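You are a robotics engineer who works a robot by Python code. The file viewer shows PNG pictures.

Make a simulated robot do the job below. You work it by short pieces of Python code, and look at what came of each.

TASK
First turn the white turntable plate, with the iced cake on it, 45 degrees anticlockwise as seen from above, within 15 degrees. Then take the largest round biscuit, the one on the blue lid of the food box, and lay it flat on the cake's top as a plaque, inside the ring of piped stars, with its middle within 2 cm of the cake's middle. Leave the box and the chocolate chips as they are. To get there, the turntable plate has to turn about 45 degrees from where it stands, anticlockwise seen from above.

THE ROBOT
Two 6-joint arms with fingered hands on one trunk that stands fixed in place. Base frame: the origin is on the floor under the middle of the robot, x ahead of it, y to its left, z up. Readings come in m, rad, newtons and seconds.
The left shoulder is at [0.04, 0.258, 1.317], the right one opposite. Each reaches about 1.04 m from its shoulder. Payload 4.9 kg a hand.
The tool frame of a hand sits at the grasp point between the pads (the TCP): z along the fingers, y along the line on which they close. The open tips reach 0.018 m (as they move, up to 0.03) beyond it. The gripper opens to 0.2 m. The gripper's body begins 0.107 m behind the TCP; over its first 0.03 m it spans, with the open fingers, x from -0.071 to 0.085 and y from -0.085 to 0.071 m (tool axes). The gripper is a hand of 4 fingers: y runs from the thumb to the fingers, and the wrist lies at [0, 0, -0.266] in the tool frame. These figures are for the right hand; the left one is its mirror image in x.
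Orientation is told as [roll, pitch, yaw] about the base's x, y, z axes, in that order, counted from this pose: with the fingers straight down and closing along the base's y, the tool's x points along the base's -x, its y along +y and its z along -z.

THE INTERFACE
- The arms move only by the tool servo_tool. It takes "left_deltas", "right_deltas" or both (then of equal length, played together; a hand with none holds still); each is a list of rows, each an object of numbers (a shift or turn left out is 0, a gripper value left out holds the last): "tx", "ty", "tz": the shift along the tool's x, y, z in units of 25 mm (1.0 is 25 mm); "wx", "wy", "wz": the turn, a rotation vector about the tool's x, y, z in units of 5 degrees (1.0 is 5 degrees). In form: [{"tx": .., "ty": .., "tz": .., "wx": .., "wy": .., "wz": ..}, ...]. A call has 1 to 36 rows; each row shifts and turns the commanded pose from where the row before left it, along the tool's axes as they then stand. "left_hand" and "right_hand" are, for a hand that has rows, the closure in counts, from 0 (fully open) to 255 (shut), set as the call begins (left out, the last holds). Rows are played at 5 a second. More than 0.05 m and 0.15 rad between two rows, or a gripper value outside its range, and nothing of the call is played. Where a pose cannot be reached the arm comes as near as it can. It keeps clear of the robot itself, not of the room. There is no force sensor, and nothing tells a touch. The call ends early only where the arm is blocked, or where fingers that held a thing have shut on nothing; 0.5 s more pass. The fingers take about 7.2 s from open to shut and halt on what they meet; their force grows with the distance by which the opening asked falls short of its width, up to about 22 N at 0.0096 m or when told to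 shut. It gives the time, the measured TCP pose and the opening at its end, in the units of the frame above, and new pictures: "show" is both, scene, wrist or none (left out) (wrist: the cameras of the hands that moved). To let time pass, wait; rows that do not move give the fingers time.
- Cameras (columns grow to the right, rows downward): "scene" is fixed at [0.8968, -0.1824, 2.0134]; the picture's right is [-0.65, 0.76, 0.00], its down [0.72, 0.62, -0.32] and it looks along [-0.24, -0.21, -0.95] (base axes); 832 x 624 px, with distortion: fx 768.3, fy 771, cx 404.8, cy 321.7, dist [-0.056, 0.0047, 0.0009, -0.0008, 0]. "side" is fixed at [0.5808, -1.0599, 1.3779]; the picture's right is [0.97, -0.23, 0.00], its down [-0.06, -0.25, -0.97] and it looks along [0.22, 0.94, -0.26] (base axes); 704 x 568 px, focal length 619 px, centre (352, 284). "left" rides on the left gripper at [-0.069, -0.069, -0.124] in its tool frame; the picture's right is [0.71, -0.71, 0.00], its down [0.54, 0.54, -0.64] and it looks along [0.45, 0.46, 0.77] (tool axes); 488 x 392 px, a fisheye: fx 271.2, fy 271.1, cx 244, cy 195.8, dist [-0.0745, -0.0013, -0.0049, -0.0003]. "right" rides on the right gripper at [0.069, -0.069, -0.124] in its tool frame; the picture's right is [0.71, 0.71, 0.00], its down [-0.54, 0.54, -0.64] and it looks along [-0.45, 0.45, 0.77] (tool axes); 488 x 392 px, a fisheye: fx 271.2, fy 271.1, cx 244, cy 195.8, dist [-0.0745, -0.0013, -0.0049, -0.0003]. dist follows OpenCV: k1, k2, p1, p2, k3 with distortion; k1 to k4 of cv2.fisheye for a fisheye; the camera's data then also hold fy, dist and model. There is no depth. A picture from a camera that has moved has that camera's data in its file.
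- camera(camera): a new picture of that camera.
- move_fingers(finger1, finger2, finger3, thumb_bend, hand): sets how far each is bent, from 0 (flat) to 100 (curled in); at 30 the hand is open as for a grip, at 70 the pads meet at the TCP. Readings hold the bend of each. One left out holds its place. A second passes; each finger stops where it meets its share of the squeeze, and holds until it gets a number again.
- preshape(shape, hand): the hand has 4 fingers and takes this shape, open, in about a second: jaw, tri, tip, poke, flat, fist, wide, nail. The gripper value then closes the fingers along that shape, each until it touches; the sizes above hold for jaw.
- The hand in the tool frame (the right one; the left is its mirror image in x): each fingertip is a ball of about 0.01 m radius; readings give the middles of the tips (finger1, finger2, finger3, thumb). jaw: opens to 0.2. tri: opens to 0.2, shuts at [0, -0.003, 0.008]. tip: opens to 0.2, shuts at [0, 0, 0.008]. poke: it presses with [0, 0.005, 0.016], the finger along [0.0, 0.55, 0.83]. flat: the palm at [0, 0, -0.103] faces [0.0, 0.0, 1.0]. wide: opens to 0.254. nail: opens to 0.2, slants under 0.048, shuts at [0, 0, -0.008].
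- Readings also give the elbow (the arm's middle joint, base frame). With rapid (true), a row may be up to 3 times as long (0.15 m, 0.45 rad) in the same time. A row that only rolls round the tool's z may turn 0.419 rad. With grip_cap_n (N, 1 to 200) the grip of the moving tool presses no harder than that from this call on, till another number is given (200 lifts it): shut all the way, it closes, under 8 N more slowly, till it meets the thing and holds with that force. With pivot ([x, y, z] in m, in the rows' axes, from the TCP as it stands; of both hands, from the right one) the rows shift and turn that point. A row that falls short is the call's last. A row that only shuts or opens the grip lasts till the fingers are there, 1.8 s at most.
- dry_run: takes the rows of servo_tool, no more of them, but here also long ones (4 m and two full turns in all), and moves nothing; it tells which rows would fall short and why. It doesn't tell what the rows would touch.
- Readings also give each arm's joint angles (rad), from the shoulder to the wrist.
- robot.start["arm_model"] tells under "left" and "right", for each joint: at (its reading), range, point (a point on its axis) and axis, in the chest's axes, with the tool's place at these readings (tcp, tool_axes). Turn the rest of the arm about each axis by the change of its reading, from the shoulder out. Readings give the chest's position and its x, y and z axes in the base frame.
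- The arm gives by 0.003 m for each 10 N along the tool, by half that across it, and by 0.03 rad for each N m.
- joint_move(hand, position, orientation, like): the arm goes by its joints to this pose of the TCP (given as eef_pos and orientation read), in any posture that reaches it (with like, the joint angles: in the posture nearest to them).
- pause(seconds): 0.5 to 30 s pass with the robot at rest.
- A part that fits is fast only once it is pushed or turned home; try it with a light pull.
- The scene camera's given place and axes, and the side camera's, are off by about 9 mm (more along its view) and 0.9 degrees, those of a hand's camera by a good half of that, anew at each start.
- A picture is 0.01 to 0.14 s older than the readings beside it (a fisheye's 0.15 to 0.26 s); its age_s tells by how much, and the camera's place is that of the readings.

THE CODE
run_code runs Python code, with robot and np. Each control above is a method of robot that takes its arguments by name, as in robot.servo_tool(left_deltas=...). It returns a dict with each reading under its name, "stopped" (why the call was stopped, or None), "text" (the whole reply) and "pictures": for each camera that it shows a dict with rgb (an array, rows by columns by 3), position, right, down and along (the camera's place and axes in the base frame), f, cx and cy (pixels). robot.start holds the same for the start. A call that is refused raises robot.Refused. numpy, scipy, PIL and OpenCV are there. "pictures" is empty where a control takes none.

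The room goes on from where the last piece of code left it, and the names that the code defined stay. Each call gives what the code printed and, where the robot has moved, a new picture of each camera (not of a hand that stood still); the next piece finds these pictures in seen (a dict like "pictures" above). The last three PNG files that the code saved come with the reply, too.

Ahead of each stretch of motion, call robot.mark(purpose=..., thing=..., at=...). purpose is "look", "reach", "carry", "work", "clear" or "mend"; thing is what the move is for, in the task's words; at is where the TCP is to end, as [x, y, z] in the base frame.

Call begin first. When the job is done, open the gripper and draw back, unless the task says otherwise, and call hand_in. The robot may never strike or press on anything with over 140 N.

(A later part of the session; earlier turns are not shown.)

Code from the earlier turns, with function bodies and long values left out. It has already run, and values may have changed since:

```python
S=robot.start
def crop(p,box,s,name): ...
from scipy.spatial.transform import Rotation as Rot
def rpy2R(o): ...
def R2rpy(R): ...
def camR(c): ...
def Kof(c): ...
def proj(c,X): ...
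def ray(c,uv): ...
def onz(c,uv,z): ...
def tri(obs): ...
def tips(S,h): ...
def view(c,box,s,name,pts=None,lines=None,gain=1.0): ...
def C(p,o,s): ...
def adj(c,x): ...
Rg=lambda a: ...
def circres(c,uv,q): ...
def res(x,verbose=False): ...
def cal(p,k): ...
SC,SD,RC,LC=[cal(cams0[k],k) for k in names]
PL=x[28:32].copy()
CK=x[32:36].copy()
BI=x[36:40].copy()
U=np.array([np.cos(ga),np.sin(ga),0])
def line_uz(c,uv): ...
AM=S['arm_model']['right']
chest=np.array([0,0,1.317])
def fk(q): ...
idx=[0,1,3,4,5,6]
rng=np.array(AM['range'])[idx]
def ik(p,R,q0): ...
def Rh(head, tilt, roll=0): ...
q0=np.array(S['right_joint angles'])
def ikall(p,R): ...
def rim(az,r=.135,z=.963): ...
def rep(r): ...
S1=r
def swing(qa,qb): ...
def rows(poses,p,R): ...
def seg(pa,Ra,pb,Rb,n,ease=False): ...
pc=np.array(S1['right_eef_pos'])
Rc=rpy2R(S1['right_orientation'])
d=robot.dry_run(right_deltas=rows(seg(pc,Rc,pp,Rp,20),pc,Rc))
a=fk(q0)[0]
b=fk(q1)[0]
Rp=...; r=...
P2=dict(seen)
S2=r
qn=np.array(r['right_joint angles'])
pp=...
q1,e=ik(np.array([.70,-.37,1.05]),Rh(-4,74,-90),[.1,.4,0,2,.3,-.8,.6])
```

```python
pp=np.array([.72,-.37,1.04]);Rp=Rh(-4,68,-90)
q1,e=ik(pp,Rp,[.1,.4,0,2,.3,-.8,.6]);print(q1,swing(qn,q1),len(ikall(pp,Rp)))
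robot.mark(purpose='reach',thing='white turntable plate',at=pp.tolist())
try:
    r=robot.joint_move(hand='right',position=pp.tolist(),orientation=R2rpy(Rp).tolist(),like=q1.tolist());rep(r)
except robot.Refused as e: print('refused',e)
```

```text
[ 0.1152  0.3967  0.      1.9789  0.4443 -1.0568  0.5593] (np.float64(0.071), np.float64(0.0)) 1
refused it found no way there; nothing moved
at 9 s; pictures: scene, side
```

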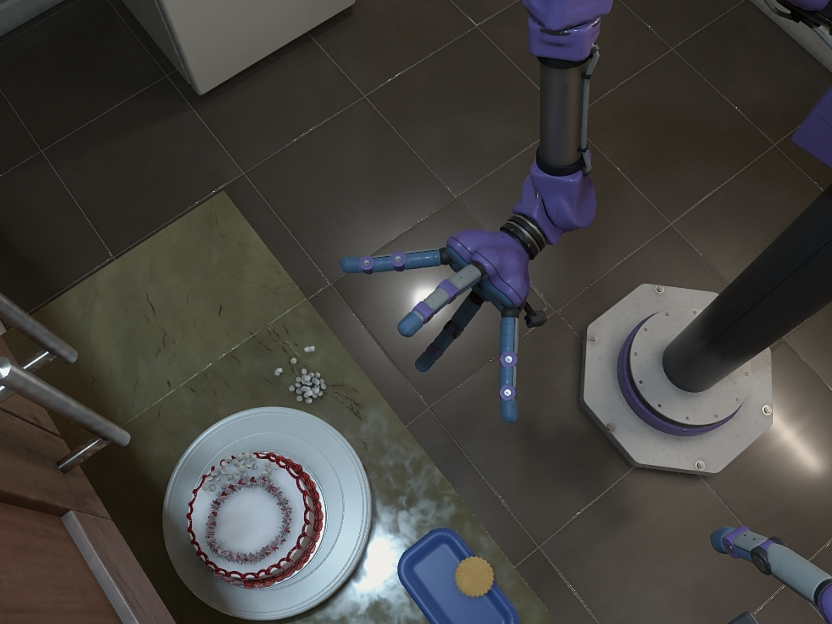

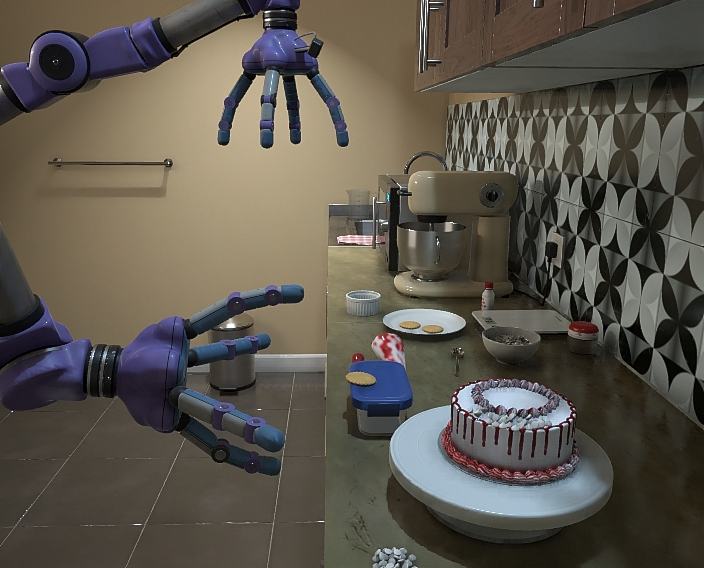

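```python
pc=np.array(S2['right_eef_pos']);Rc=rpy2R(S2['right_orientation'])
def jpath(qa,qb,n): return [fk(qa+(qb-qa)*s)[:2] for s in np.arange(1,n+1)/n]
for n in (12,20,36):
    d=robot.dry_run(right_deltas=rows(jpath(qn,q1,n),pc,Rc));print(n,d['text'])
print([k for k in d])
for nm,p,R in [('rim',rim(168,.14,.966),Rh(-4,66,-90)),('bis',np.r_[BI[:2],.99],Rh(-11.7,30)),('cake',np.array([.94,-.387,1.06]),Rh(-8,38))]:
    print(nm,robot.dry_run(right_deltas=rows([(p,R)],pc,Rc))['text'])
```

```text
12 right hand would fall short: row 12 (row 12: joint 2 at its end (1 is at the shoulder); short by 0.015 m and 0.157 rad; another posture of the arm reaches the last pose)
right fingertips at the last pose, as now bent (base frame): [[0.719, -0.228, 1.043], [0.768, -0.374, 1.137], [0.7, -0.513, 1.043], [0.686, -0.369, 0.934]]
20 every row is in reach
right fingertips at the last pose, as now bent (base frame): [[0.719, -0.227, 1.044], [0.768, -0.374, 1.137], [0.7, -0.513, 1.043], [0.686, -0.368, 0.935]]
36 every row is in reach
right fingertips at the last pose, as now bent (base frame): [[0.719, -0.227, 1.044], [0.768, -0.374, 1.137], [0.7, -0.513, 1.043], [0.686, -0.368, 0.934]]
['stopped', 'text', 'every row is in reach', 'right fingertips at the last pose, as now bent (base frame)', 'pictures']
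rim right hand would fall short: row 1 (row 1: joint 2 at its end (1 is at the shoulder); short by 0.181 m and 0.279 rad; another posture of the arm reaches the last pose)
right fingertips at the last pose, as now bent (base frame): [[0.802, -0.229, 0.97], [0.854, -0.376, 1.061], [0.783, -0.514, 0.97], [0.765, -0.37, 0.861]]
bis right hand would fall short: row 1 (row 1: joint 2 at its end (1 is at the shoulder); short by 0.296 m and 1.641 rad; another posture of the arm reaches the last pose)
right fingertips at the last pose, as now bent (base frame): [[0.697, -0.11, 0.928], [0.849, -0.03, 0.982], [0.94, -0.16, 1.07], [0.805, -0.245, 0.982]]
cake right hand would fall short: row 1 (row 1: joint 2 at its end (1 is at the shoulder); short by 0.232 m and 1.361 rad; another posture of the arm reaches the last pose)
right fingertips at the last pose, as now bent (base frame): [[0.821, -0.371, 0.98], [0.96, -0.28, 1.053], [1.045, -0.402, 1.155], [0.93, -0.497, 1.052]]
at 9 s; pictures: scene, side
```

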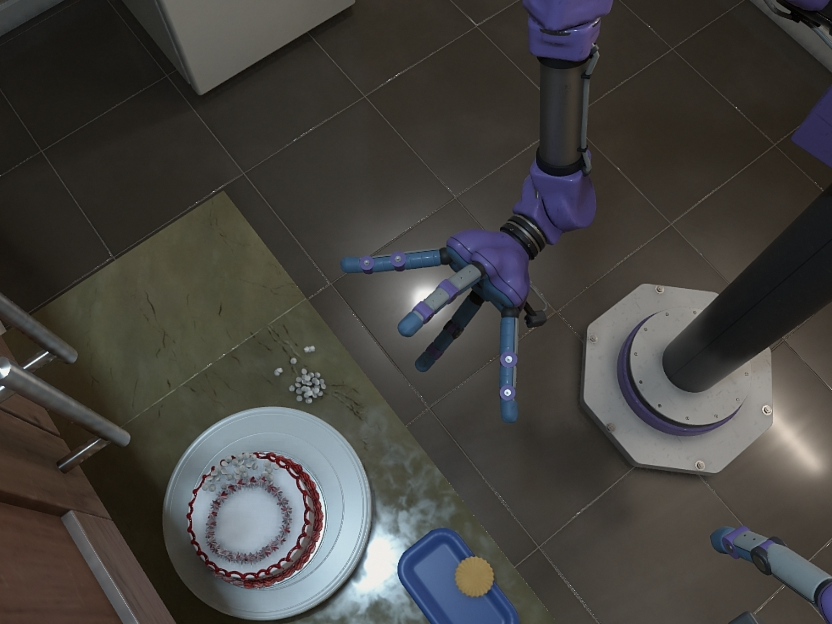

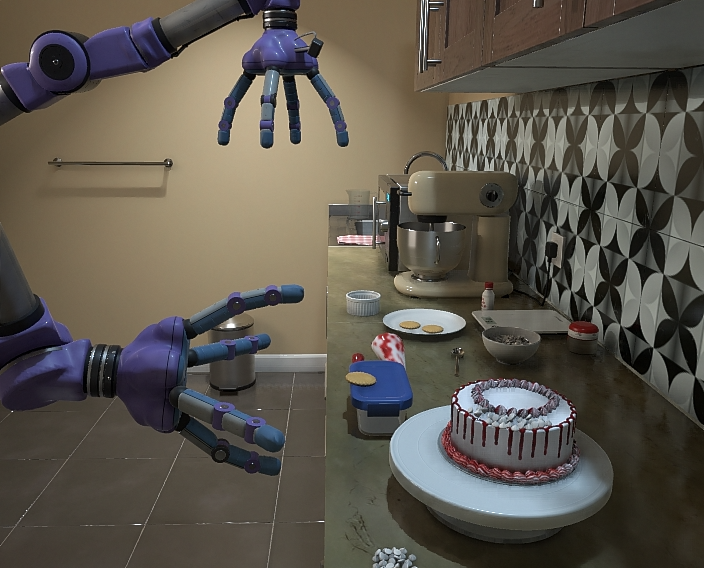

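```python
pp=np.array([.735,-.368,1.0]);Rp=Rh(-4,66,-90)
q1,e=ik(pp,Rp,[.1,.4,0,2,.3,-.8,.6]);print(q1,swing(qn,q1))
ok={}
for n in (26,28,30,32,34,36):
    ok[n]='every row is in reach' in robot.dry_run(right_deltas=rows(jpath(qn,q1,n),pc,Rc))['text']
print(ok)
if all(ok[n] for n in (30,32,34)):
    robot.mark(purpose='reach',thing='white turntable plate',at=pp.tolist())
    r=robot.servo_tool(right_deltas=rows(jpath(qn,q1,32),pc,Rc),right_hand=182);rep(r)
```

```text
[ 0.1316  0.3357  0.      1.8823  0.4169 -1.0061  0.4862] (np.float64(0.068), np.float64(0.0))
{26: True, 28: True, 30: True, 32: True, 34: True, 36: True}
None t 16.1 pos [0.7203, -0.384, 1.0064] ori [1.175, 0.04, -1.492] w 0.0575 bend [0.0, 59.0, 0.0, 58.0] 
 tips [[0.1435, -0.0007, -0.0109], [0.0002, 0.0375, 0.0088], [-0.1439, 0.0, -0.0109], [-0.0001, -0.0381, 0.0088]] 
 q [-0.958, 2.58, 0.0, 1.885, 2.375, 0.963, -0.391]
[[ 0.6987 -0.242   1.0157]
 [ 0.7429 -0.3833  1.0376]
 [ 0.7216 -0.5283  1.0048]
 [ 0.7136 -0.3831  0.9679]]
at 16 s; pictures: scene, right, side
```

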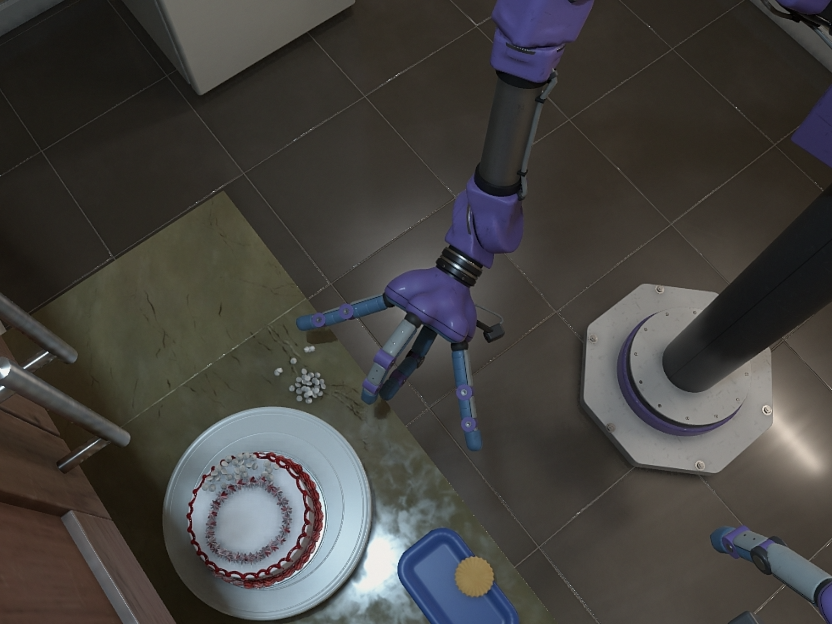

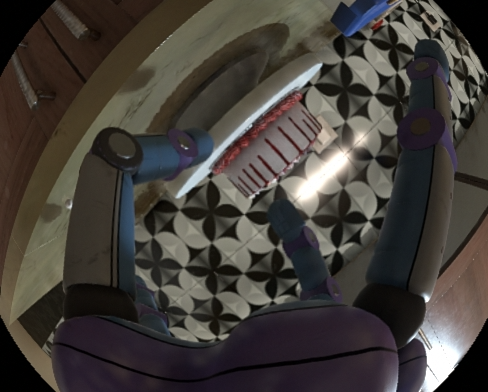

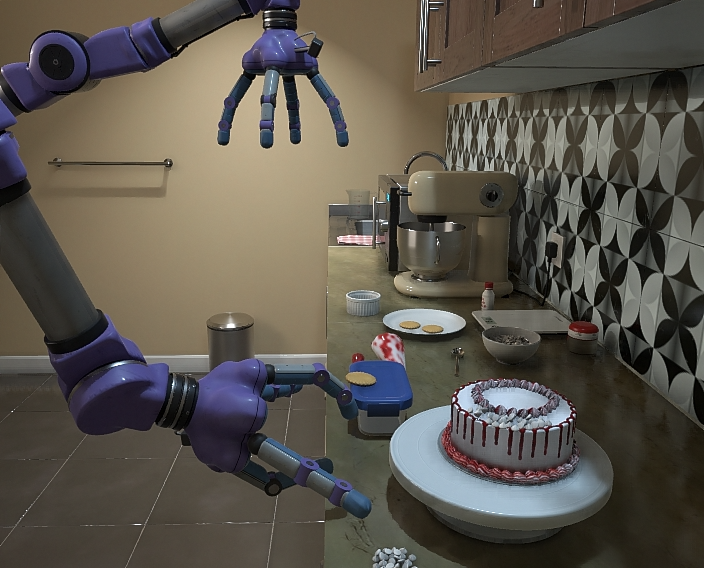

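```python
P3=dict(seen);S3=r;qn=np.array(r['right_joint angles'])
print(r['text'][:300])
done=False
for pp,h,t in (([.72,-.368,1.01],-4,66),([.68,-.35,1.04],-6,68),([.66,-.33,1.08],-8,70),([.70,-.34,1.14],-6,70),([.62,-.30,1.14],-8,70)):
    pp=np.array(pp);Rp=Rh(h,t,-90)
    sols=ikall(pp,Rp);q1,e=ik(pp,Rp,[.1,.4,0,2,.3,-.8,.6]);print(pp,[q[idx] for q in sols],swing(qn,q1))
    if q1[1]>.5: continue
    robot.mark(purpose='mend',thing='white turntable plate',at=pp.tolist())
    try:
        r=robot.joint_move(hand='right',position=pp.tolist(),orientation=R2rpy(Rp).tolist(),like=q1.tolist());rep(r);done=True;break
    except robot.Refused as e: print('refused',e)
```

```text
clock: 16.1
left_eef_pos: [0.7313, 0.0935, 1.3559]
left_orientation: [0.0, -0.002, -0.368]
left_gripper_width: 0.1998
left_shape: jaw
left_bend: [30.0, 30.0, 30.0, 30.0]
left_fingertips: [[-0.1098, 0.0002, 0.0077], [-0.0002, 0.1097, 0.0083], [0.1094, 0.0003, 0.0088], [0.0006, -0.11, 0.0077]]
left_jo
[ 0.72  -0.368  1.01 ] [array([ 0.1014,  0.3666,  1.9415,  0.4321, -1.039 ,  0.5282])] (np.float64(0.1), np.float64(-0.022))
None t 17.0 pos [0.7133, -0.3808, 1.012] ori [1.151, 0.057, -1.514] w 0.0575 bend [0.0, 59.0, 0.0, 58.0] 
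 tips [[0.1435, -0.0007, -0.0109], [0.0002, 0.0375, 0.0088], [-0.1439, 0.0, -0.0109], [-0.0001, -0.0381, 0.0088]] 
 q [-0.923, 2.58, 0.0, 1.925, 2.435, 0.941, -0.407]
[[ 0.695  -0.2386  1.024 ]
 [ 0.7367 -0.381   1.0426]
 [ 0.7115 -0.5251  1.0082]
 [ 0.7057 -0.3791  0.9737]]
at 17 s; pictures: scene, right, side
```

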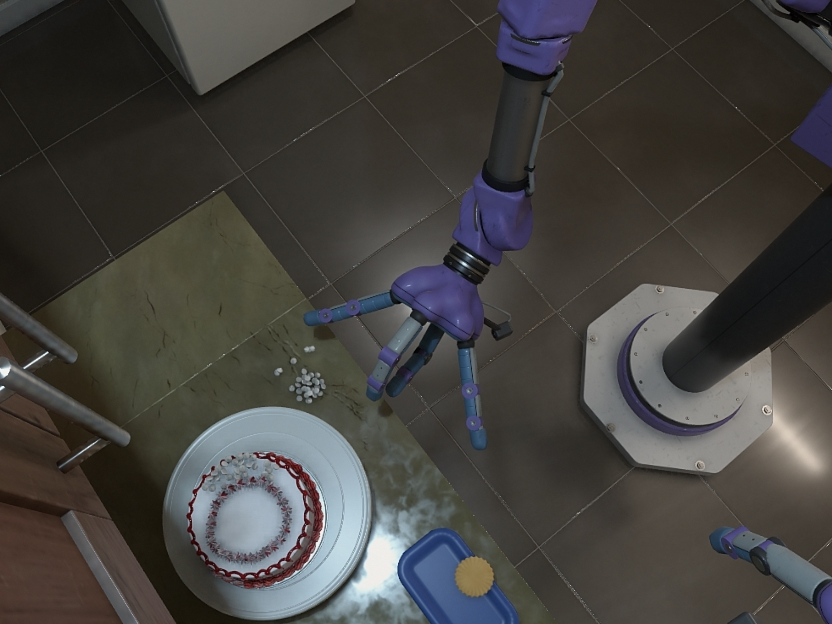

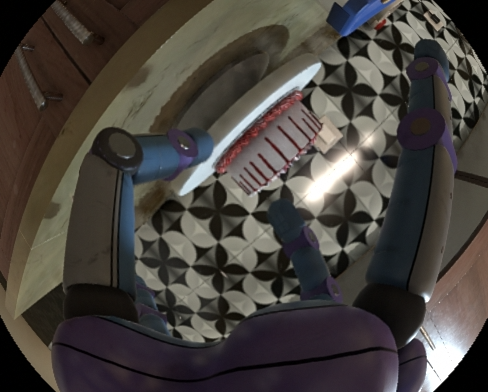

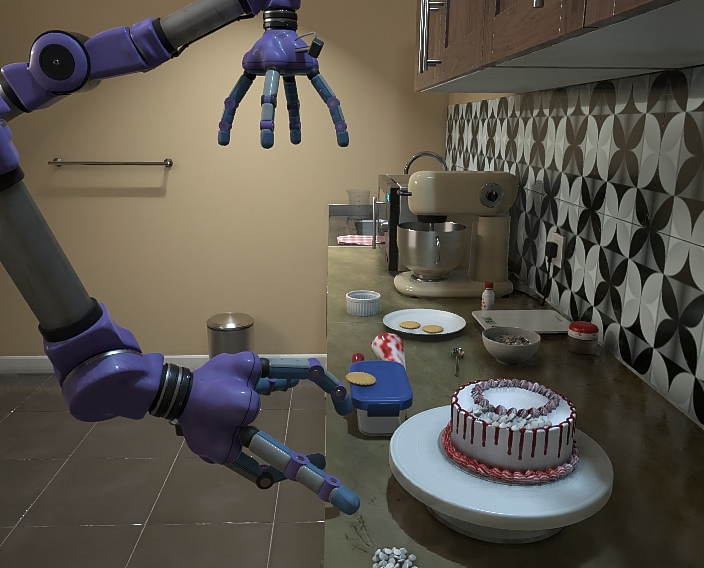

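```python
P4=dict(seen);S4=r;qn=np.array(r['right_joint angles']);print(r['text'][-700:])
pc=np.array(r['right_eef_pos']);Rc=rpy2R(r['right_orientation'])
print(robot.dry_run(right_deltas=[{'tx':0}])['text'])
print(robot.dry_run(right_deltas=[{'tx':1}]*3)['text'])
print(robot.dry_run(right_deltas=[{'tx':-1}]*3)['text'])
print(fk(qn)[0],pc,Rot.from_matrix(fk(qn)[1]@Rc.T).as_rotvec())
for Sx in (S,S2,S3,S4):
    q=np.array(Sx['right_joint angles']);p,R,J=fk(q);Rm=rpy2R(Sx['right_orientation'])
    print(np.array(Sx['right_eef_pos'])-p,np.array(Sx['right_eef_pos'])-.266*Rm[:,2]-J[5],np.array(Sx['right_elbow'])-J[3])
help(robot.joint_move)
```

```text
0.0002, 0.0077], [-0.0002, 0.1097, 0.0083], [0.1094, 0.0003, 0.0088], [0.0006, -0.11, 0.0077]]
left_joint angles: [1.943, -0.215, 0.0, 0.082, 1.241, -2.707, 2.599]
left_elbow: [0.366, 0.1791, 1.4812]
right_eef_pos: [0.7133, -0.3808, 1.012]
right_orientation: [1.151, 0.057, -1.514]
right_gripper_width: 0.0575
right_shape: tip
right_bend: [0.0, 59.0, 0.0, 58.0]
right_fingertips: [[0.1435, -0.0007, -0.0109], [0.0002, 0.0375, 0.0088], [-0.1439, 0.0, -0.0109], [-0.0001, -0.0381, 0.0088]]
right_joint angles: [-0.923, 2.58, 0.0, 1.925, 2.435, 0.941, -0.407]
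right_elbow: [0.312, -0.458, 1.4826]
chest position: [-0.0005, 0.0004, 1.3167]
chest axes: [[1.0, 0.0, 0.0], [0.0, 1.0, 0.0], [0.0, 0.0, 1.0]]
every row is in reach
right fingertips at the last pose, as now bent (base frame): [[0.72, -0.224, 1.014], [0.743, -0.37, 1.041], [0.7, -0.511, 1.014], [0.712, -0.367, 0.972]]
every row is in reach
right fingertips at the last pose, as now bent (base frame): [[0.725, -0.149, 1.014], [0.748, -0.295, 1.041], [0.705, -0.436, 1.014], [0.717, -0.293, 0.972]]
every row is in reach
right fingertips at the last pose, as now bent (base frame): [[0.715, -0.298, 1.014], [0.737, -0.444, 1.041], [0.695, -0.586, 1.014], [0.707, -0.442, 0.972]]
[ 0.7133 -0.3799  1.0121] [ 0.7133 -0.3808  1.012 ] [-0.0008 -0.0006 -0.0006]
[ 0.0001 -0.0003  0.0004] [0.0006 0.     0.0007] [ 0.0016  0.0012 -0.0007]
[0.0004 0.0007 0.0006] [0.0001 0.0011 0.0003] [-0.0012 -0.0011 -0.0002]
[-0.0009 -0.0004 -0.0006] [-0.0012  0.0005 -0.0005] [-0.0023 -0.0027  0.0003]
[ 0.     -0.0009 -0.0001] [-0.0002 -0.0011  0.0002] [ 0.0004 -0.0012  0.0011]
Help on function call in module __main__:

call(**given)
at 17 s; pictures: scene, side
```

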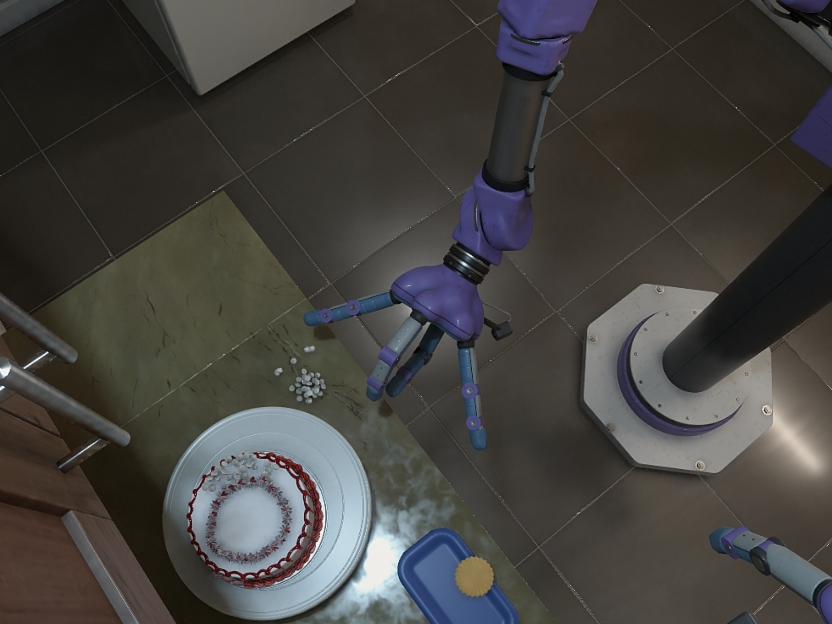

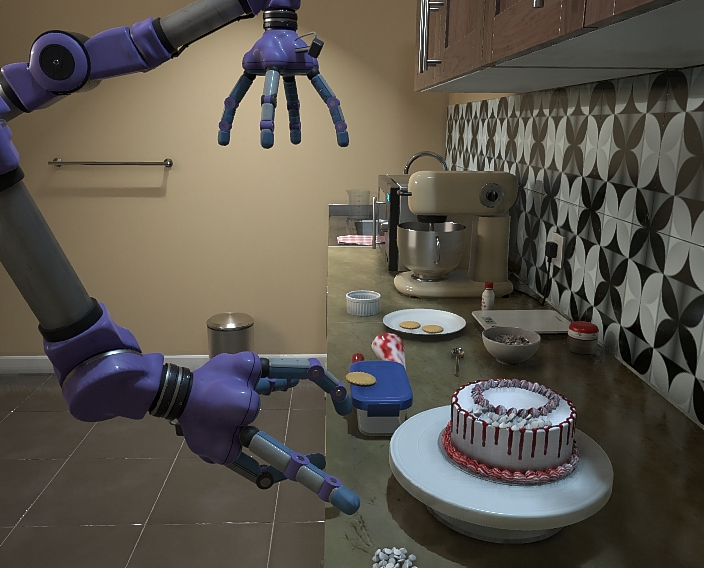

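```python
AX=np.array(AM['axis'])[idx];AX/=np.linalg.norm(AX,axis=1)[:,None];PT=np.array(AM['point'])[idx];AT=np.array(AM['at'])[idx]
KX=np.array([[[0,-a[2],a[1]],[a[2],0,-a[0]],[-a[1],a[0],0]] for a in AX]);TC=np.array(AM['tcp']);TA=Rot.from_matrix(np.array(AM['tool_axes']).T).as_matrix()
def fkb(Q):
    N=len(Q);R=np.tile(np.eye(3),(N,1,1));p=np.zeros((N,3));A=[];O=[]
    for i in range(6):
        A.append(R@AX[i]);O.append(R@PT[i]+p);d=(Q[:,i]-AT[i])[:,None,None]
        Ri=np.eye(3)+np.sin(d)*KX[i]+(1-np.cos(d))*(KX[i]@KX[i]);Rn=R@Ri;p=O[-1]-Rn@PT[i];R=Rn
    t=R@TC+p;A=np.stack(A,1);O=np.stack(O,1)
    return t+chest,R@TA,np.concatenate([np.cross(A,t[:,None]-O),A],2).transpose(0,2,1)
def follow(Q,poses,lam,its,off,w=.16,trace=False):
    Q=Q.copy();W=np.array([1,1,1,w,w,w]);worst=np.zeros(len(Q));tr=[]
    for p,R in poses:
        for k in range(its.max()):
            t,Rt,J=fkb(Q);E=R@Rt.transpose(0,2,1)
            e=np.c_[p+off-t,.5*np.c_[E[:,2,1]-E[:,1,2],E[:,0,2]-E[:,2,0],E[:,1,0]-E[:,0,1]]]*W
            J=J*W[:,None];dq=np.linalg.solve(J.transpose(0,2,1)@J+lam[:,None,None]**2*np.eye(6),(J.transpose(0,2,1)@e[:,:,None]))[:,:,0]
            dq/=np.maximum(1,np.abs(dq).max(1)/.2)[:,None]
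            Q=np.clip(Q+dq*(k<its)[:,None],rng[:,0],rng[:,1]+.014)
        worst=np.maximum(worst,np.linalg.norm(p+off-fkb(Q)[0],axis=1));tr.append(Q.copy())
    return (Q,worst,np.array(tr))
import itertools
ens=list(itertools.product((.01,.02,.05,.1),(1,3,10),(-.002,0,.002)))
lam=np.array([e[0] for e in ens]);its=np.array([e[1] for e in ens]);off=np.array([[0,e[2],0] for e in ens])
qa=np.array(S2['right_joint angles']);qb=np.array([0.1316,0.3357,0,1.8823,0.4169,-1.0061,0.4862])
Q,wv,_=follow(np.tile(qa[idx],(len(ens),1)),jpath(qa,qb,64),lam,its,off)
print('old path, q2 at end',np.round(Q[:,1],1).reshape(4,9))
from scipy.interpolate import PchipInterpolator
def viapath(Qv,n):
    Qv=np.array(Qv);s=np.r_[0,np.cumsum(np.linalg.norm(np.diff(Qv,axis=0),axis=1))];f=PchipInterpolator(s/s[-1],Qv)
    u=np.linspace(0,1,401);t,R,_=fkb(f(u))
    dl=np.sqrt((np.linalg.norm(np.diff(t,axis=0),axis=1)/.04)**2+(Rot.from_matrix(R[1:]@R[:-1].transpose(0,2,1)).magnitude()/.12)**2+(np.abs(np.diff(f(u),axis=0)).max(1)/.2)**2)
    L=np.r_[0,np.cumsum(dl)];t,R,_=fkb(f(np.interp(np.arange(1,n+1)/n*L[-1],L,u)))
    return list(zip(t,R)),L[-1]
qsh=np.array([0.1014,0.3666,1.9415,0.4321,-1.039,0.5282]);qA=qn[idx];qD=qb[idx]
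Q0=np.r_[np.tile(qA,(len(ens),1)),np.tile(qsh,(len(ens),1))];l2,i2,o2=np.r_[lam,lam],np.r_[its,its],np.r_[off,off]
for q5 in (1.0,1.4,1.8):
  for q6 in (-.4,-.7):
    for q1f in (-.4,):
      B=[q1f,1.8,1.95,q5,q6,1.2-q5];Cc=[q1f,1.25,1.95,q5,q6,1.2-q5]
      ps,L=viapath([qA,B,Cc,qD],64);Q,wv,_=follow(Q0,ps,l2,i2,o2);good=np.abs(Q-qD).max(1)<.5
      Pp=np.array([p for p,_ in ps])
      print(q5,q6,q1f,'L',round(L,1),good[:36].sum(),good[36:].sum(),Pp.min(0),Pp.max(0))
```

```text
old path, q2 at end [[2.6 2.6 2.6 2.6 2.6 2.6 2.6 2.6 2.6]
 [2.6 2.6 2.6 2.6 2.6 2.6 2.6 2.6 2.6]
 [2.6 2.6 2.6 2.6 2.6 2.6 2.6 2.6 2.6]
 [2.6 2.6 2.6 2.6 2.6 2.6 2.6 2.6 2.6]]
1.0 -0.4 -0.4 L 33.1 35 36 [ 0.5962 -0.4845  0.8997] [ 0.735  -0.3074  1.0793]
1.0 -0.7 -0.4 L 38.1 33 36 [ 0.5638 -0.548   0.8544] [ 0.735  -0.3123  1.0684]
1.4 -0.4 -0.4 L 33.5 32 36 [ 0.5837 -0.4605  0.9011] [ 0.735  -0.3189  1.0685]
1.4 -0.7 -0.4 L 38.3 32 36 [ 0.5427 -0.5118  0.8532] [ 0.735  -0.3238  1.0442]
1.8 -0.4 -0.4 L 34.9 36 36 [ 0.5755 -0.4302  0.9168] [ 0.735  -0.273   1.0648]
1.8 -0.7 -0.4 L 39.5 34 36 [ 0.5275 -0.4644  0.8748] [ 0.735  -0.2683  1.0354]
at 17 s; pictures: none, as the robot has not moved
```

```python
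import time
HP=np.array([[.145,0,-.011],[-.145,0,-.011],[0,.04,.01],[0,-.04,.01],[0,-.075,-.04],[.09,-.09,-.125],[0,-.07,-.13],[0,-.06,-.266]])
def clear(ps):
    X=np.concatenate([p+HP@R.T for p,R in ps]);du=np.maximum(0,.777-X@U);dz=np.maximum(0,X[:,2]-.915)
    d2=np.hypot(np.maximum(0,np.hypot(*(X[:,:2]-PL[:2]).T)-.139),np.maximum(0,X[:,2]-.97))
    return min(np.hypot(du,dz).min(),d2.min())
ens=list(itertools.product((.008,.02,.045,.09),(1,3,6),(-.0025,0,.0025)))
lam=np.array([e[0] for e in ens]);its=np.array([e[1] for e in ens]);off=np.array([[0,e[2],0] for e in ens]);l2,i2,o2=np.r_[lam,lam],np.r_[its,its],np.r_[off,off]
def cost(v,verb=False):
    ps,L=viapath([qA,v[:6],v[6:],qD],48);Q,wv,tr=follow(Q0,ps,l2,i2,o2);bad=(np.abs(Q-qD).max(1)>.5).sum();c=clear(ps)
    jump=np.abs(np.diff(tr,axis=0)).max((0,2))
    if verb:print('L',L,'bad',bad,'clear',c,'err',wv.mean(),wv.max(),'jump',jump[:36].mean(),jump[36:].mean())
    return L+3*bad+1000*max(0,.06-c)+15*jump.mean()+300*wv.mean()
best=np.array([-.25,1.8,1.95,1.6,-.4,-.4,-.25,1.25,1.95,1.6,-.4,-.4]);bc=cost(best,True)
rs=np.random.default_rng(0);t0=time.time();k=0
while time.time()-t0<45:
    v=best+rs.normal(size=12)*np.tile([.04,.06,.04,.12,.06,.12],2)*(rs.random(12)<.5);c=cost(v);k+=1
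    if c<bc:best,bc=v,c
print(k,best);cost(best,True)
```

```text
L 33.59376761157512 bad 5 clear 0.02842252339118139 err 0.013081170590655816 0.10150925032947224 jump 0.1475040002074212 0.14994801713515293
444 [-0.2756  1.5597  1.9002  2.123  -0.1659 -0.1805 -0.183   1.3689  1.865
  2.0239 -0.2889 -0.1424]
L 20.203411815706534 bad 0 clear 0.04436648094367357 err 0.00617724711706228 0.04742051814128144 jump 0.12876649669193777 0.12154251080506533
at 17 s; pictures: none, as the robot has not moved
```

```python
def wide(v,ns=(24,48,120),N=150):
    out=[]
    for n in ns:
        rr=np.random.default_rng(n);la=np.exp(rr.uniform(np.log(.002),np.log(.15),2*N));it=rr.choice([1,2,4,8,20],2*N);of=rr.normal(size=(2*N,3))*.0015
        ps,L=viapath([qA,v[:6],v[6:],qD],n);Q,wv,tr=follow(np.r_[np.tile(qA,(N,1)),np.tile(qsh,(N,1))],ps,la,it,of)
        bad=np.abs(Q-qD).max(1)>.6;out.append((n,int(bad[:N].sum()),int(bad[N:].sum()),np.round(np.sort(la[bad]/np.sqrt(it[bad])),3)[[0,-1]] if bad.any() else None))
    return round(L,1),round(clear(ps),3),out
print(wide(best))
cands=[np.array([-.28,1.70,1.9,2.1,-.25,-.2,-.19,1.33,1.87,1.95,-.35,-.15]),np.array([-.24,1.75,1.92,2.0,-.3,-.2,-.18,1.30,1.9,1.8,-.38,-.1]),np.array([-.27,1.65,1.9,2.0,-.2,-.15,-.17,1.33,1.87,1.9,-.33,-.1])]
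for v in cands:print(wide(v))
ps,L=viapath([qA,best[:6],best[6:],qD],24)
Q,wv,tr=follow(np.array([qA,qsh]),ps,np.array([.02,.02]),np.array([6,6]),np.zeros((2,3)))
for (p,R),q in zip(ps,tr):print(np.round(p,3),np.round(R[:,2],2),np.round(q[0],2),np.round(q[1],2))
```

```text
(np.float64(20.2), np.float64(0.044), [(24, 12, 0, array([0.001, 0.133])), (48, 9, 0, array([0.001, 0.143])), (120, 18, 0, array([0.001, 0.004]))])
(np.float64(22.7), np.float64(0.041), [(24, 17, 0, array([0.001, 0.133])), (48, 12, 0, array([0.001, 0.143])), (120, 17, 0, array([0.001, 0.004]))])
(np.float64(23.6), np.float64(0.035), [(24, 20, 1, array([0.001, 0.133])), (48, 16, 0, array([0.001, 0.143])), (120, 18, 0, array([0.001, 0.004]))])
(np.float64(21.9), np.float64(0.044), [(24, 16, 0, array([0.001, 0.133])), (48, 12, 0, array([0.001, 0.143])), (120, 16, 0, array([0.001, 0.004]))])
[ 0.712 -0.394  1.025] [ 0.9   0.09 -0.43] [-0.86  2.5   1.92  2.43  0.82 -0.39] [ 0.08  0.64  1.92  0.79 -0.95  0.5 ]
[ 0.71  -0.406  1.039] [ 0.89  0.11 -0.45] [-0.79  2.41  1.92  2.41  0.69 -0.37] [ 0.09  0.73  1.92  0.89 -0.96  0.54]
[ 0.705 -0.417  1.052] [ 0.88  0.14 -0.46] [-0.73  2.31  1.92  2.39  0.57 -0.34] [ 0.09  0.83  1.92  0.99 -0.95  0.56]
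[ 0.699 -0.427  1.064] [ 0.87  0.17 -0.47] [-0.66  2.21  1.92  2.36  0.44 -0.32] [ 0.07  0.93  1.92  1.1  -0.9   0.57]
[ 0.691 -0.434  1.076] [ 0.86  0.21 -0.46] [-0.58  2.09  1.92  2.33  0.31 -0.29] [ 0.04  1.05  1.92  1.21 -0.81  0.56]
[ 0.683 -0.438  1.086] [ 0.85  0.26 -0.45] [-0.51  1.97  1.92  2.29  0.19 -0.27] [-0.02  1.17  1.92  1.32 -0.68  0.52]
[ 0.676 -0.439  1.093] [ 0.85  0.3  -0.43] [-0.43  1.84  1.91  2.25  0.06 -0.25] [-0.09  1.3   1.91  1.45 -0.52  0.45]
[ 0.671 -0.437  1.099] [ 0.85  0.34 -0.4 ] [-0.36  1.71  1.91  2.23 -0.05 -0.26] [-0.18  1.44  1.91  1.63 -0.34  0.29]
[ 0.668 -0.431  1.103] [ 0.85  0.39 -0.37] [-0.3   1.59  1.9   2.23 -0.14 -0.28] [-0.22  1.48  1.9   1.89 -0.25  0.04]
[ 0.672 -0.435  1.103] [ 0.86  0.4  -0.33] [-0.24  1.47  1.88  2.19 -0.21 -0.27] [-0.2   1.42  1.87  2.03 -0.26 -0.12]
[ 0.673 -0.424  1.094] [ 0.85  0.42 -0.3 ] [-0.16  1.3   1.86  1.98 -0.34 -0.13] [-0.15  1.29  1.86  1.97 -0.34 -0.12]
[ 0.674 -0.406  1.083] [ 0.85  0.44 -0.29] [-0.11  1.17  1.87  1.86 -0.42 -0.08] [-0.11  1.17  1.87  1.86 -0.42 -0.08]
[ 0.678 -0.388  1.072] [ 0.85  0.45 -0.28] [-0.06  1.05  1.87  1.74 -0.5  -0.03] [-0.06  1.05  1.87  1.74 -0.5  -0.03]
[ 0.685 -0.371  1.062] [ 0.85  0.45 -0.28] [-0.02  0.93  1.87  1.61 -0.58  0.02] [-0.02  0.93  1.87  1.61 -0.58  0.02]
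[ 0.692 -0.356  1.052] [ 0.85  0.43 -0.29] [ 0.01  0.83  1.87  1.49 -0.65  0.07] [ 0.01  0.83  1.87  1.49 -0.65  0.07]
[ 0.7   -0.344  1.043] [ 0.86  0.41 -0.3 ] [ 0.04  0.74  1.87  1.36 -0.71  0.12] [ 0.04  0.74  1.87  1.36 -0.71  0.12]
[ 0.709 -0.336  1.034] [ 0.87  0.37 -0.32] [ 0.07  0.66  1.87  1.23 -0.77  0.17] [ 0.07  0.66  1.87  1.23 -0.77  0.17]
[ 0.716 -0.332  1.027] [ 0.88  0.32 -0.34] [ 0.09  0.59  1.87  1.1  -0.82  0.22] [ 0.09  0.59  1.87  1.1  -0.82  0.22]
[ 0.723 -0.332  1.02 ] [ 0.89  0.27 -0.36] [ 0.1   0.53  1.87  0.98 -0.86  0.27] [ 0.1   0.53  1.87  0.98 -0.86  0.27]
[ 0.728 -0.335  1.014] [ 0.9   0.21 -0.38] [ 0.11  0.48  1.87  0.86 -0.9   0.31] [ 0.11  0.48  1.87  0.86 -0.9   0.31]
[ 0.732 -0.34   1.009] [ 0.91  0.14 -0.39] [ 0.12  0.44  1.88  0.74 -0.93  0.36] [ 0.12  0.44  1.88  0.74 -0.93  0.36]
[ 0.735 -0.348  1.005] [ 0.91  0.08 -0.4 ] [ 0.13  0.4   1.88  0.63 -0.96  0.4 ] [ 0.13  0.4   1.88  0.63 -0.96  0.4 ]
[ 0.736 -0.357  1.002] [ 0.91  0.01 -0.41] [ 0.13  0.36  1.88  0.52 -0.98  0.45] [ 0.13  0.36  1.88  0.52 -0.98  0.45]
[ 0.735 -0.368  1.   ] [ 0.91 -0.06 -0.41] [ 0.13  0.34  1.88  0.42 -1.01  0.49] [ 0.13  0.34  1.88  0.42 -1.01  0.49]
at 17 s; pictures: none, as the robot has not moved
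```

```python
def ring(q,dz=0,dr=0):
    t=np.linspace(0,2*np.pi,181);return np.c_[q[0]+(q[3]+dr)*np.cos(t),q[1]+(q[3]+dr)*np.sin(t),q[2]+dz+0*t]
c=cal(P3['right'],'right');view(c,(130,0,400,260),4,'a.png',proj(c,tips(S3,'right')),[proj(c,ring(PL)),proj(c,ring(PL,-.018)),proj(c,ring(CK))],gain=1.3)
c=cal(P3['side'],'side');view(c,(170,340,400,530),5,'b.png',proj(c,tips(S3,'right')),gain=1.7)
c=cal(P3['scene'],'scene');view(c,(280,260,520,460),4,'c.png',proj(c,tips(S3,'right')),gain=1.7)
```

```text
at 17 s; pictures: a.png, b.png, c.png
```

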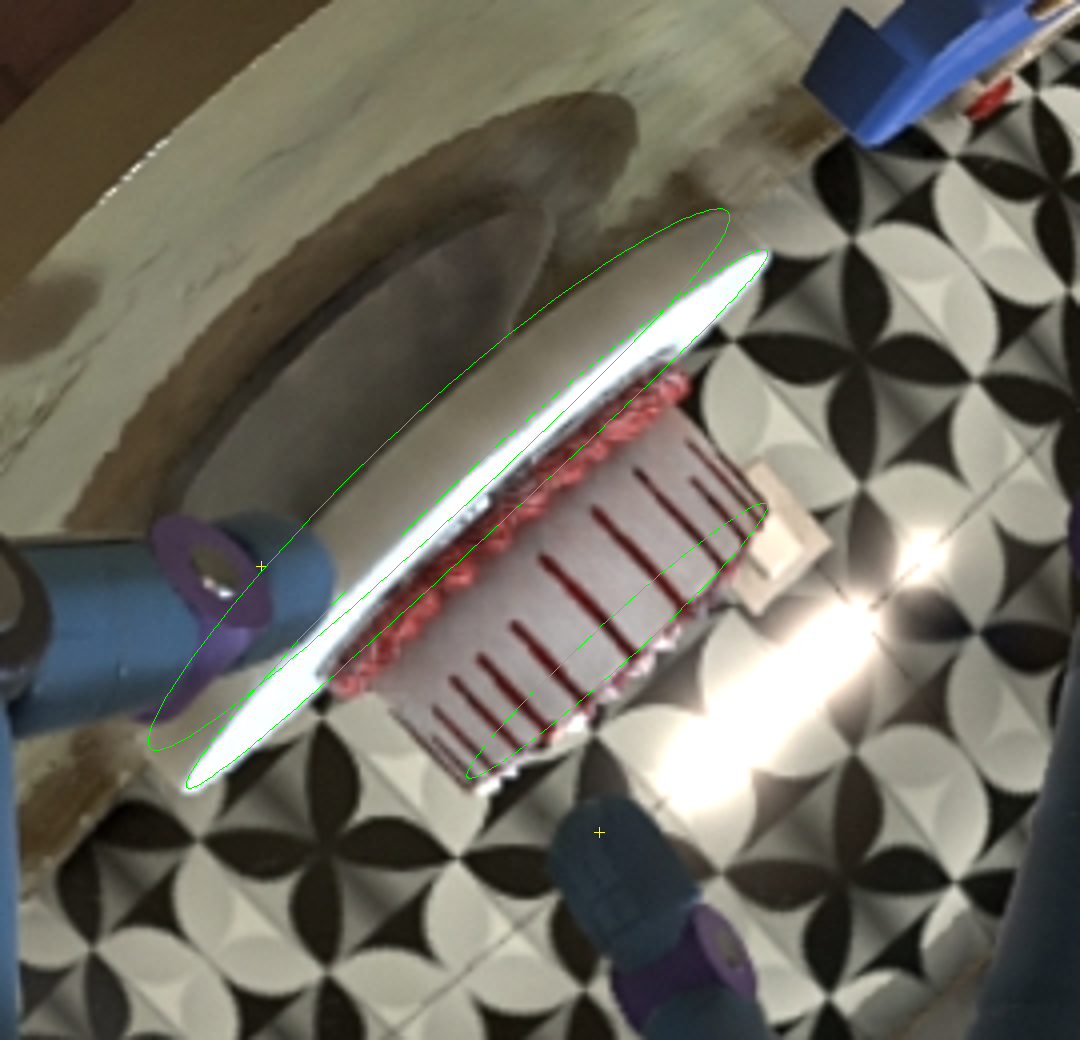

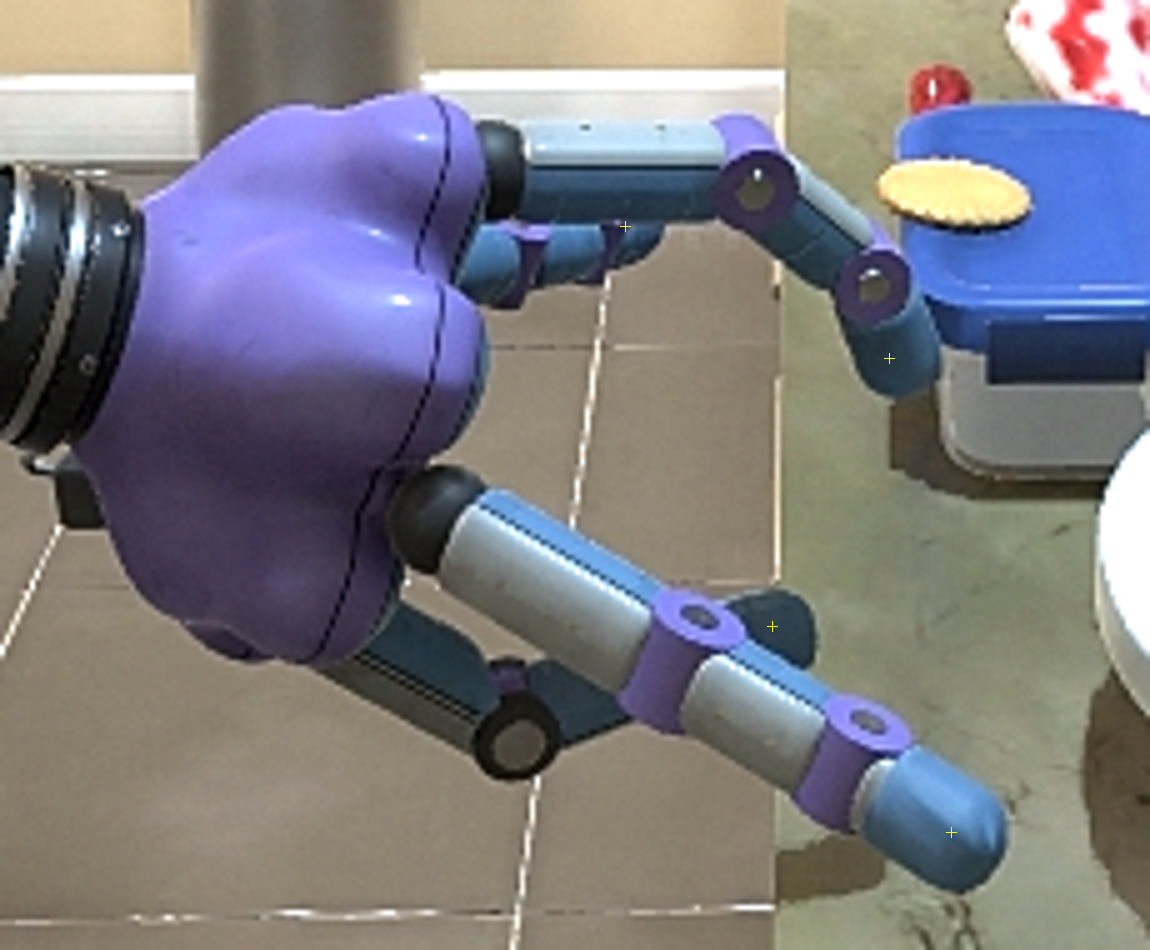

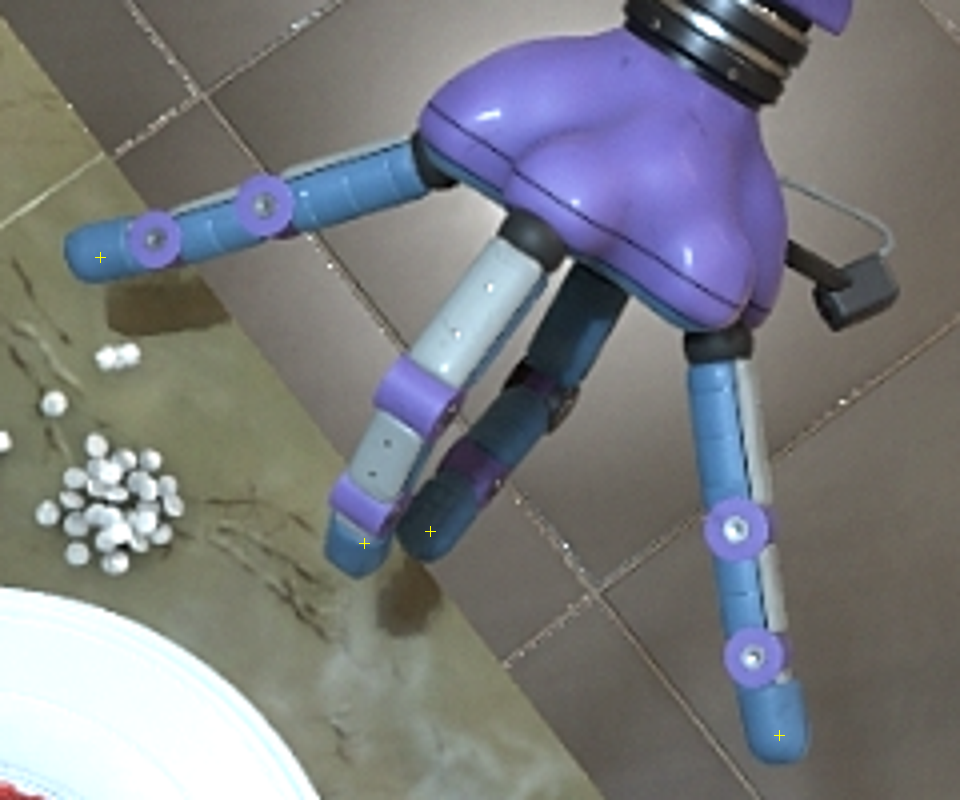

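```python
def intool(c,uv,Sx,ax,val):
    R=rpy2R(Sx['right_orientation']);o=R.T@(c['position']-np.array(Sx['right_eef_pos']));d=ray(c,uv)@R
    return o+d*((val-o[ax])/d[:,ax])[:,None]
print(intool(SD,C([(517,738),(757,188),(872,287),(517,780)],(170,340),5),S3,0,-.012))
c3=cal(P3['right'],'right');c2=cal(P2['right'],'right')
p1,d1=line_uz(SC,(406,427));p2,d2=line_uz(c3,C((200,102),(130,0),4));t=np.linalg.solve(np.c_[d1,-d2],p2-p1);print('counter edge u,z',p1+t[0]*d1)
ch=np.array([.7706,-.4905,.902,.022])
view(SD,(350,520,450,568),10,'a.png',lines=[proj(SD,ring(ch)),proj(SD,ring(ch,.012,-.01))],gain=1.3)
qg=qb
for az,h in ((176,-3),(191,10),(206,24),(221,37)):
    q,e=ik(rim(az,.137,.967),Rh(h,52,-90),qg);qg=q;print(az,h,q[idx],round(e,4))
view(c3,(300,0,420,70),9,'b.png',lines=[proj(c3,ring(BI))],gain=1.3)
```

```text
[[-0.012  -0.0741 -0.0488]
 [-0.012   0.0748 -0.0476]
 [-0.012   0.0587 -0.0098]
 [-0.012  -0.0849 -0.0444]]
counter edge u,z [0.7768 0.9012]
176 -3 [ 0.4201  0.299   1.5489  0.602  -1.2506  0.3942] 0.0
191 10 [ 0.4495  0.4631  1.4355  0.9868 -1.1927  0.0612] 0.0
206 24 [ 0.5812  0.5427  1.1734  1.3629 -1.2583 -0.3587] 0.0
221 37 [ 0.8743  0.5369  0.6896  1.5665 -1.4356 -0.7714] 0.0
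at 17 s; pictures: a.png, b.png
```

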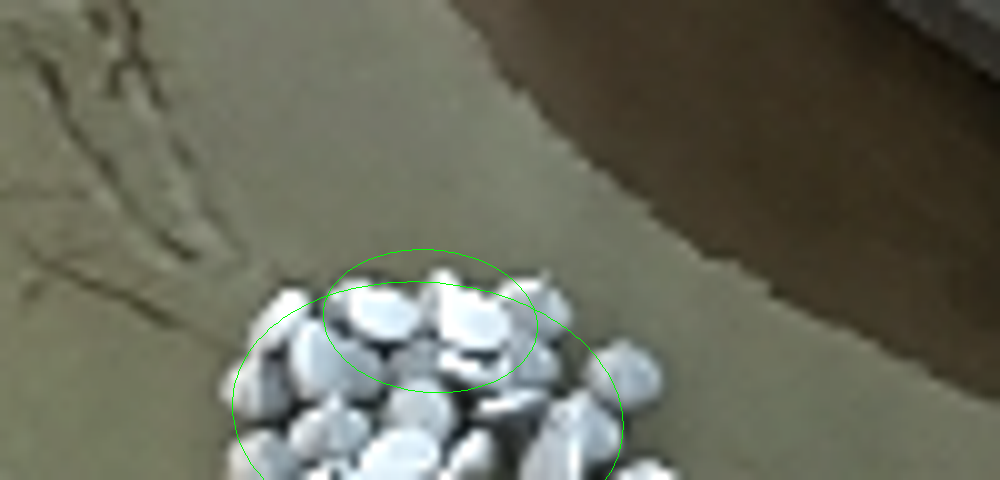

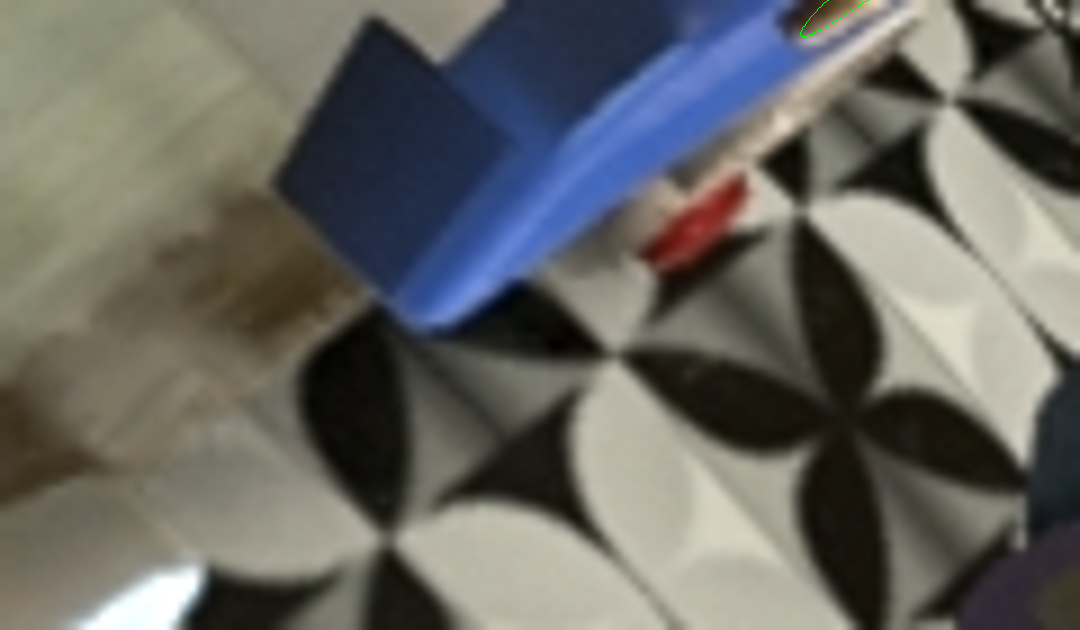

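```python
cmd=[np.array([.72,-.368,1.01]),Rh(-4,66,-90)]
def go(poses,**kw):
    global cmd,r
    r=robot.servo_tool(right_deltas=rows(poses,*cmd),**kw);cmd=list(poses[-1]);rep(r)
    print(' off by',np.array(r['right_eef_pos'])-cmd[0],Rot.from_matrix(rpy2R(r['right_orientation'])@cmd[1].T).as_rotvec());return r
ps,L=viapath([qA,best[:6],best[6:],qD],26)
first=seg(*cmd,*ps[0],2)+ps[1:14]
Rg0=Rh(-3,53,-90);pg0=rim(176,.137,.967);pre=pg0-.045*Rg0[:,2]
qm,e=ik(*first[-1],[-.06,1.05,0,1.87,1.74,-.5,0]);qe,e=ik(pre,Rg0,[.3,.3,0,1.7,.6,-1.3,.4])
second=jpath(qm,qe,14);print(qm,qe,clear(second))
d=robot.dry_run(right_deltas=rows(first+second+[(pg0,Rg0),(rim(221,.137,.967),Rh(37,53,-90))],*cmd));print(d['text'])
if 'every row is in reach' in d['text']:
    robot.mark(purpose='mend',thing='white turntable plate',at=first[-1][0].tolist())
    go(first);q=r['right_joint angles']
    if q[1]<1.35 and q[5]<0:
        robot.mark(purpose='reach',thing='white turntable plate',at=pre.tolist())
        go(second,right_hand=193)
```

```text
[-0.0656  1.056   0.      1.8652  1.7479 -0.498  -0.0355] [ 0.3409  0.3531  0.      1.7174  0.6535 -1.3311  0.4814] 0.040429777624546026
every row is in reach
right fingertips at the last pose, as now bent (base frame): [[0.743, -0.381, 0.973], [0.86, -0.473, 0.992], [0.916, -0.611, 0.973], [0.823, -0.501, 0.932]]
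None t 20.6 pos [0.677, -0.3899, 1.0711] ori [1.259, 0.407, -1.206] w 0.0576 bend [0.0, 59.0, 0.0, 58.0] 
 tips [[0.1435, -0.0007, -0.0109], [0.0002, 0.0375, 0.0088], [-0.1439, 0.0, -0.0109], [-0.0001, -0.0381, 0.0088]] 
 q [-0.061, 1.049, 0.0, 1.864, 1.74, -0.508, -0.026]
[[ 0.6205 -0.2716  1.1304]
 [ 0.7002 -0.3948  1.1015]
 [ 0.7149 -0.5183  1.0172]
 [ 0.6684 -0.3768  1.0353]]
 off by [-0.0009 -0.0004 -0.0022] [-0.0018  0.0023  0.0016]
None t 23.9 pos [0.7663, -0.39, 0.9947] ori [0.925, -0.003, -1.619] w 0.0484 bend [0.0, 60.0, 0.0, 60.0] 
 tips [[0.1458, 0.0005, -0.0129], [0.0004, 0.0334, 0.007], [-0.1439, 0.0, -0.0109], [-0.0001, -0.0335, 0.0073]] 
 q [0.34, 0.354, 0.0, 1.717, 0.656, -1.33, 0.476]
[[ 0.7633 -0.2439  1.0024]
 [ 0.792  -0.3908  1.0172]
 [ 0.7507 -0.5333  1.0017]
 [ 0.752  -0.3895  0.9636]]
 off by [-0.0009 -0.0007  0.0006] [-0.003   0.0002  0.0042]
at 24 s; pictures: scene, right, side
```

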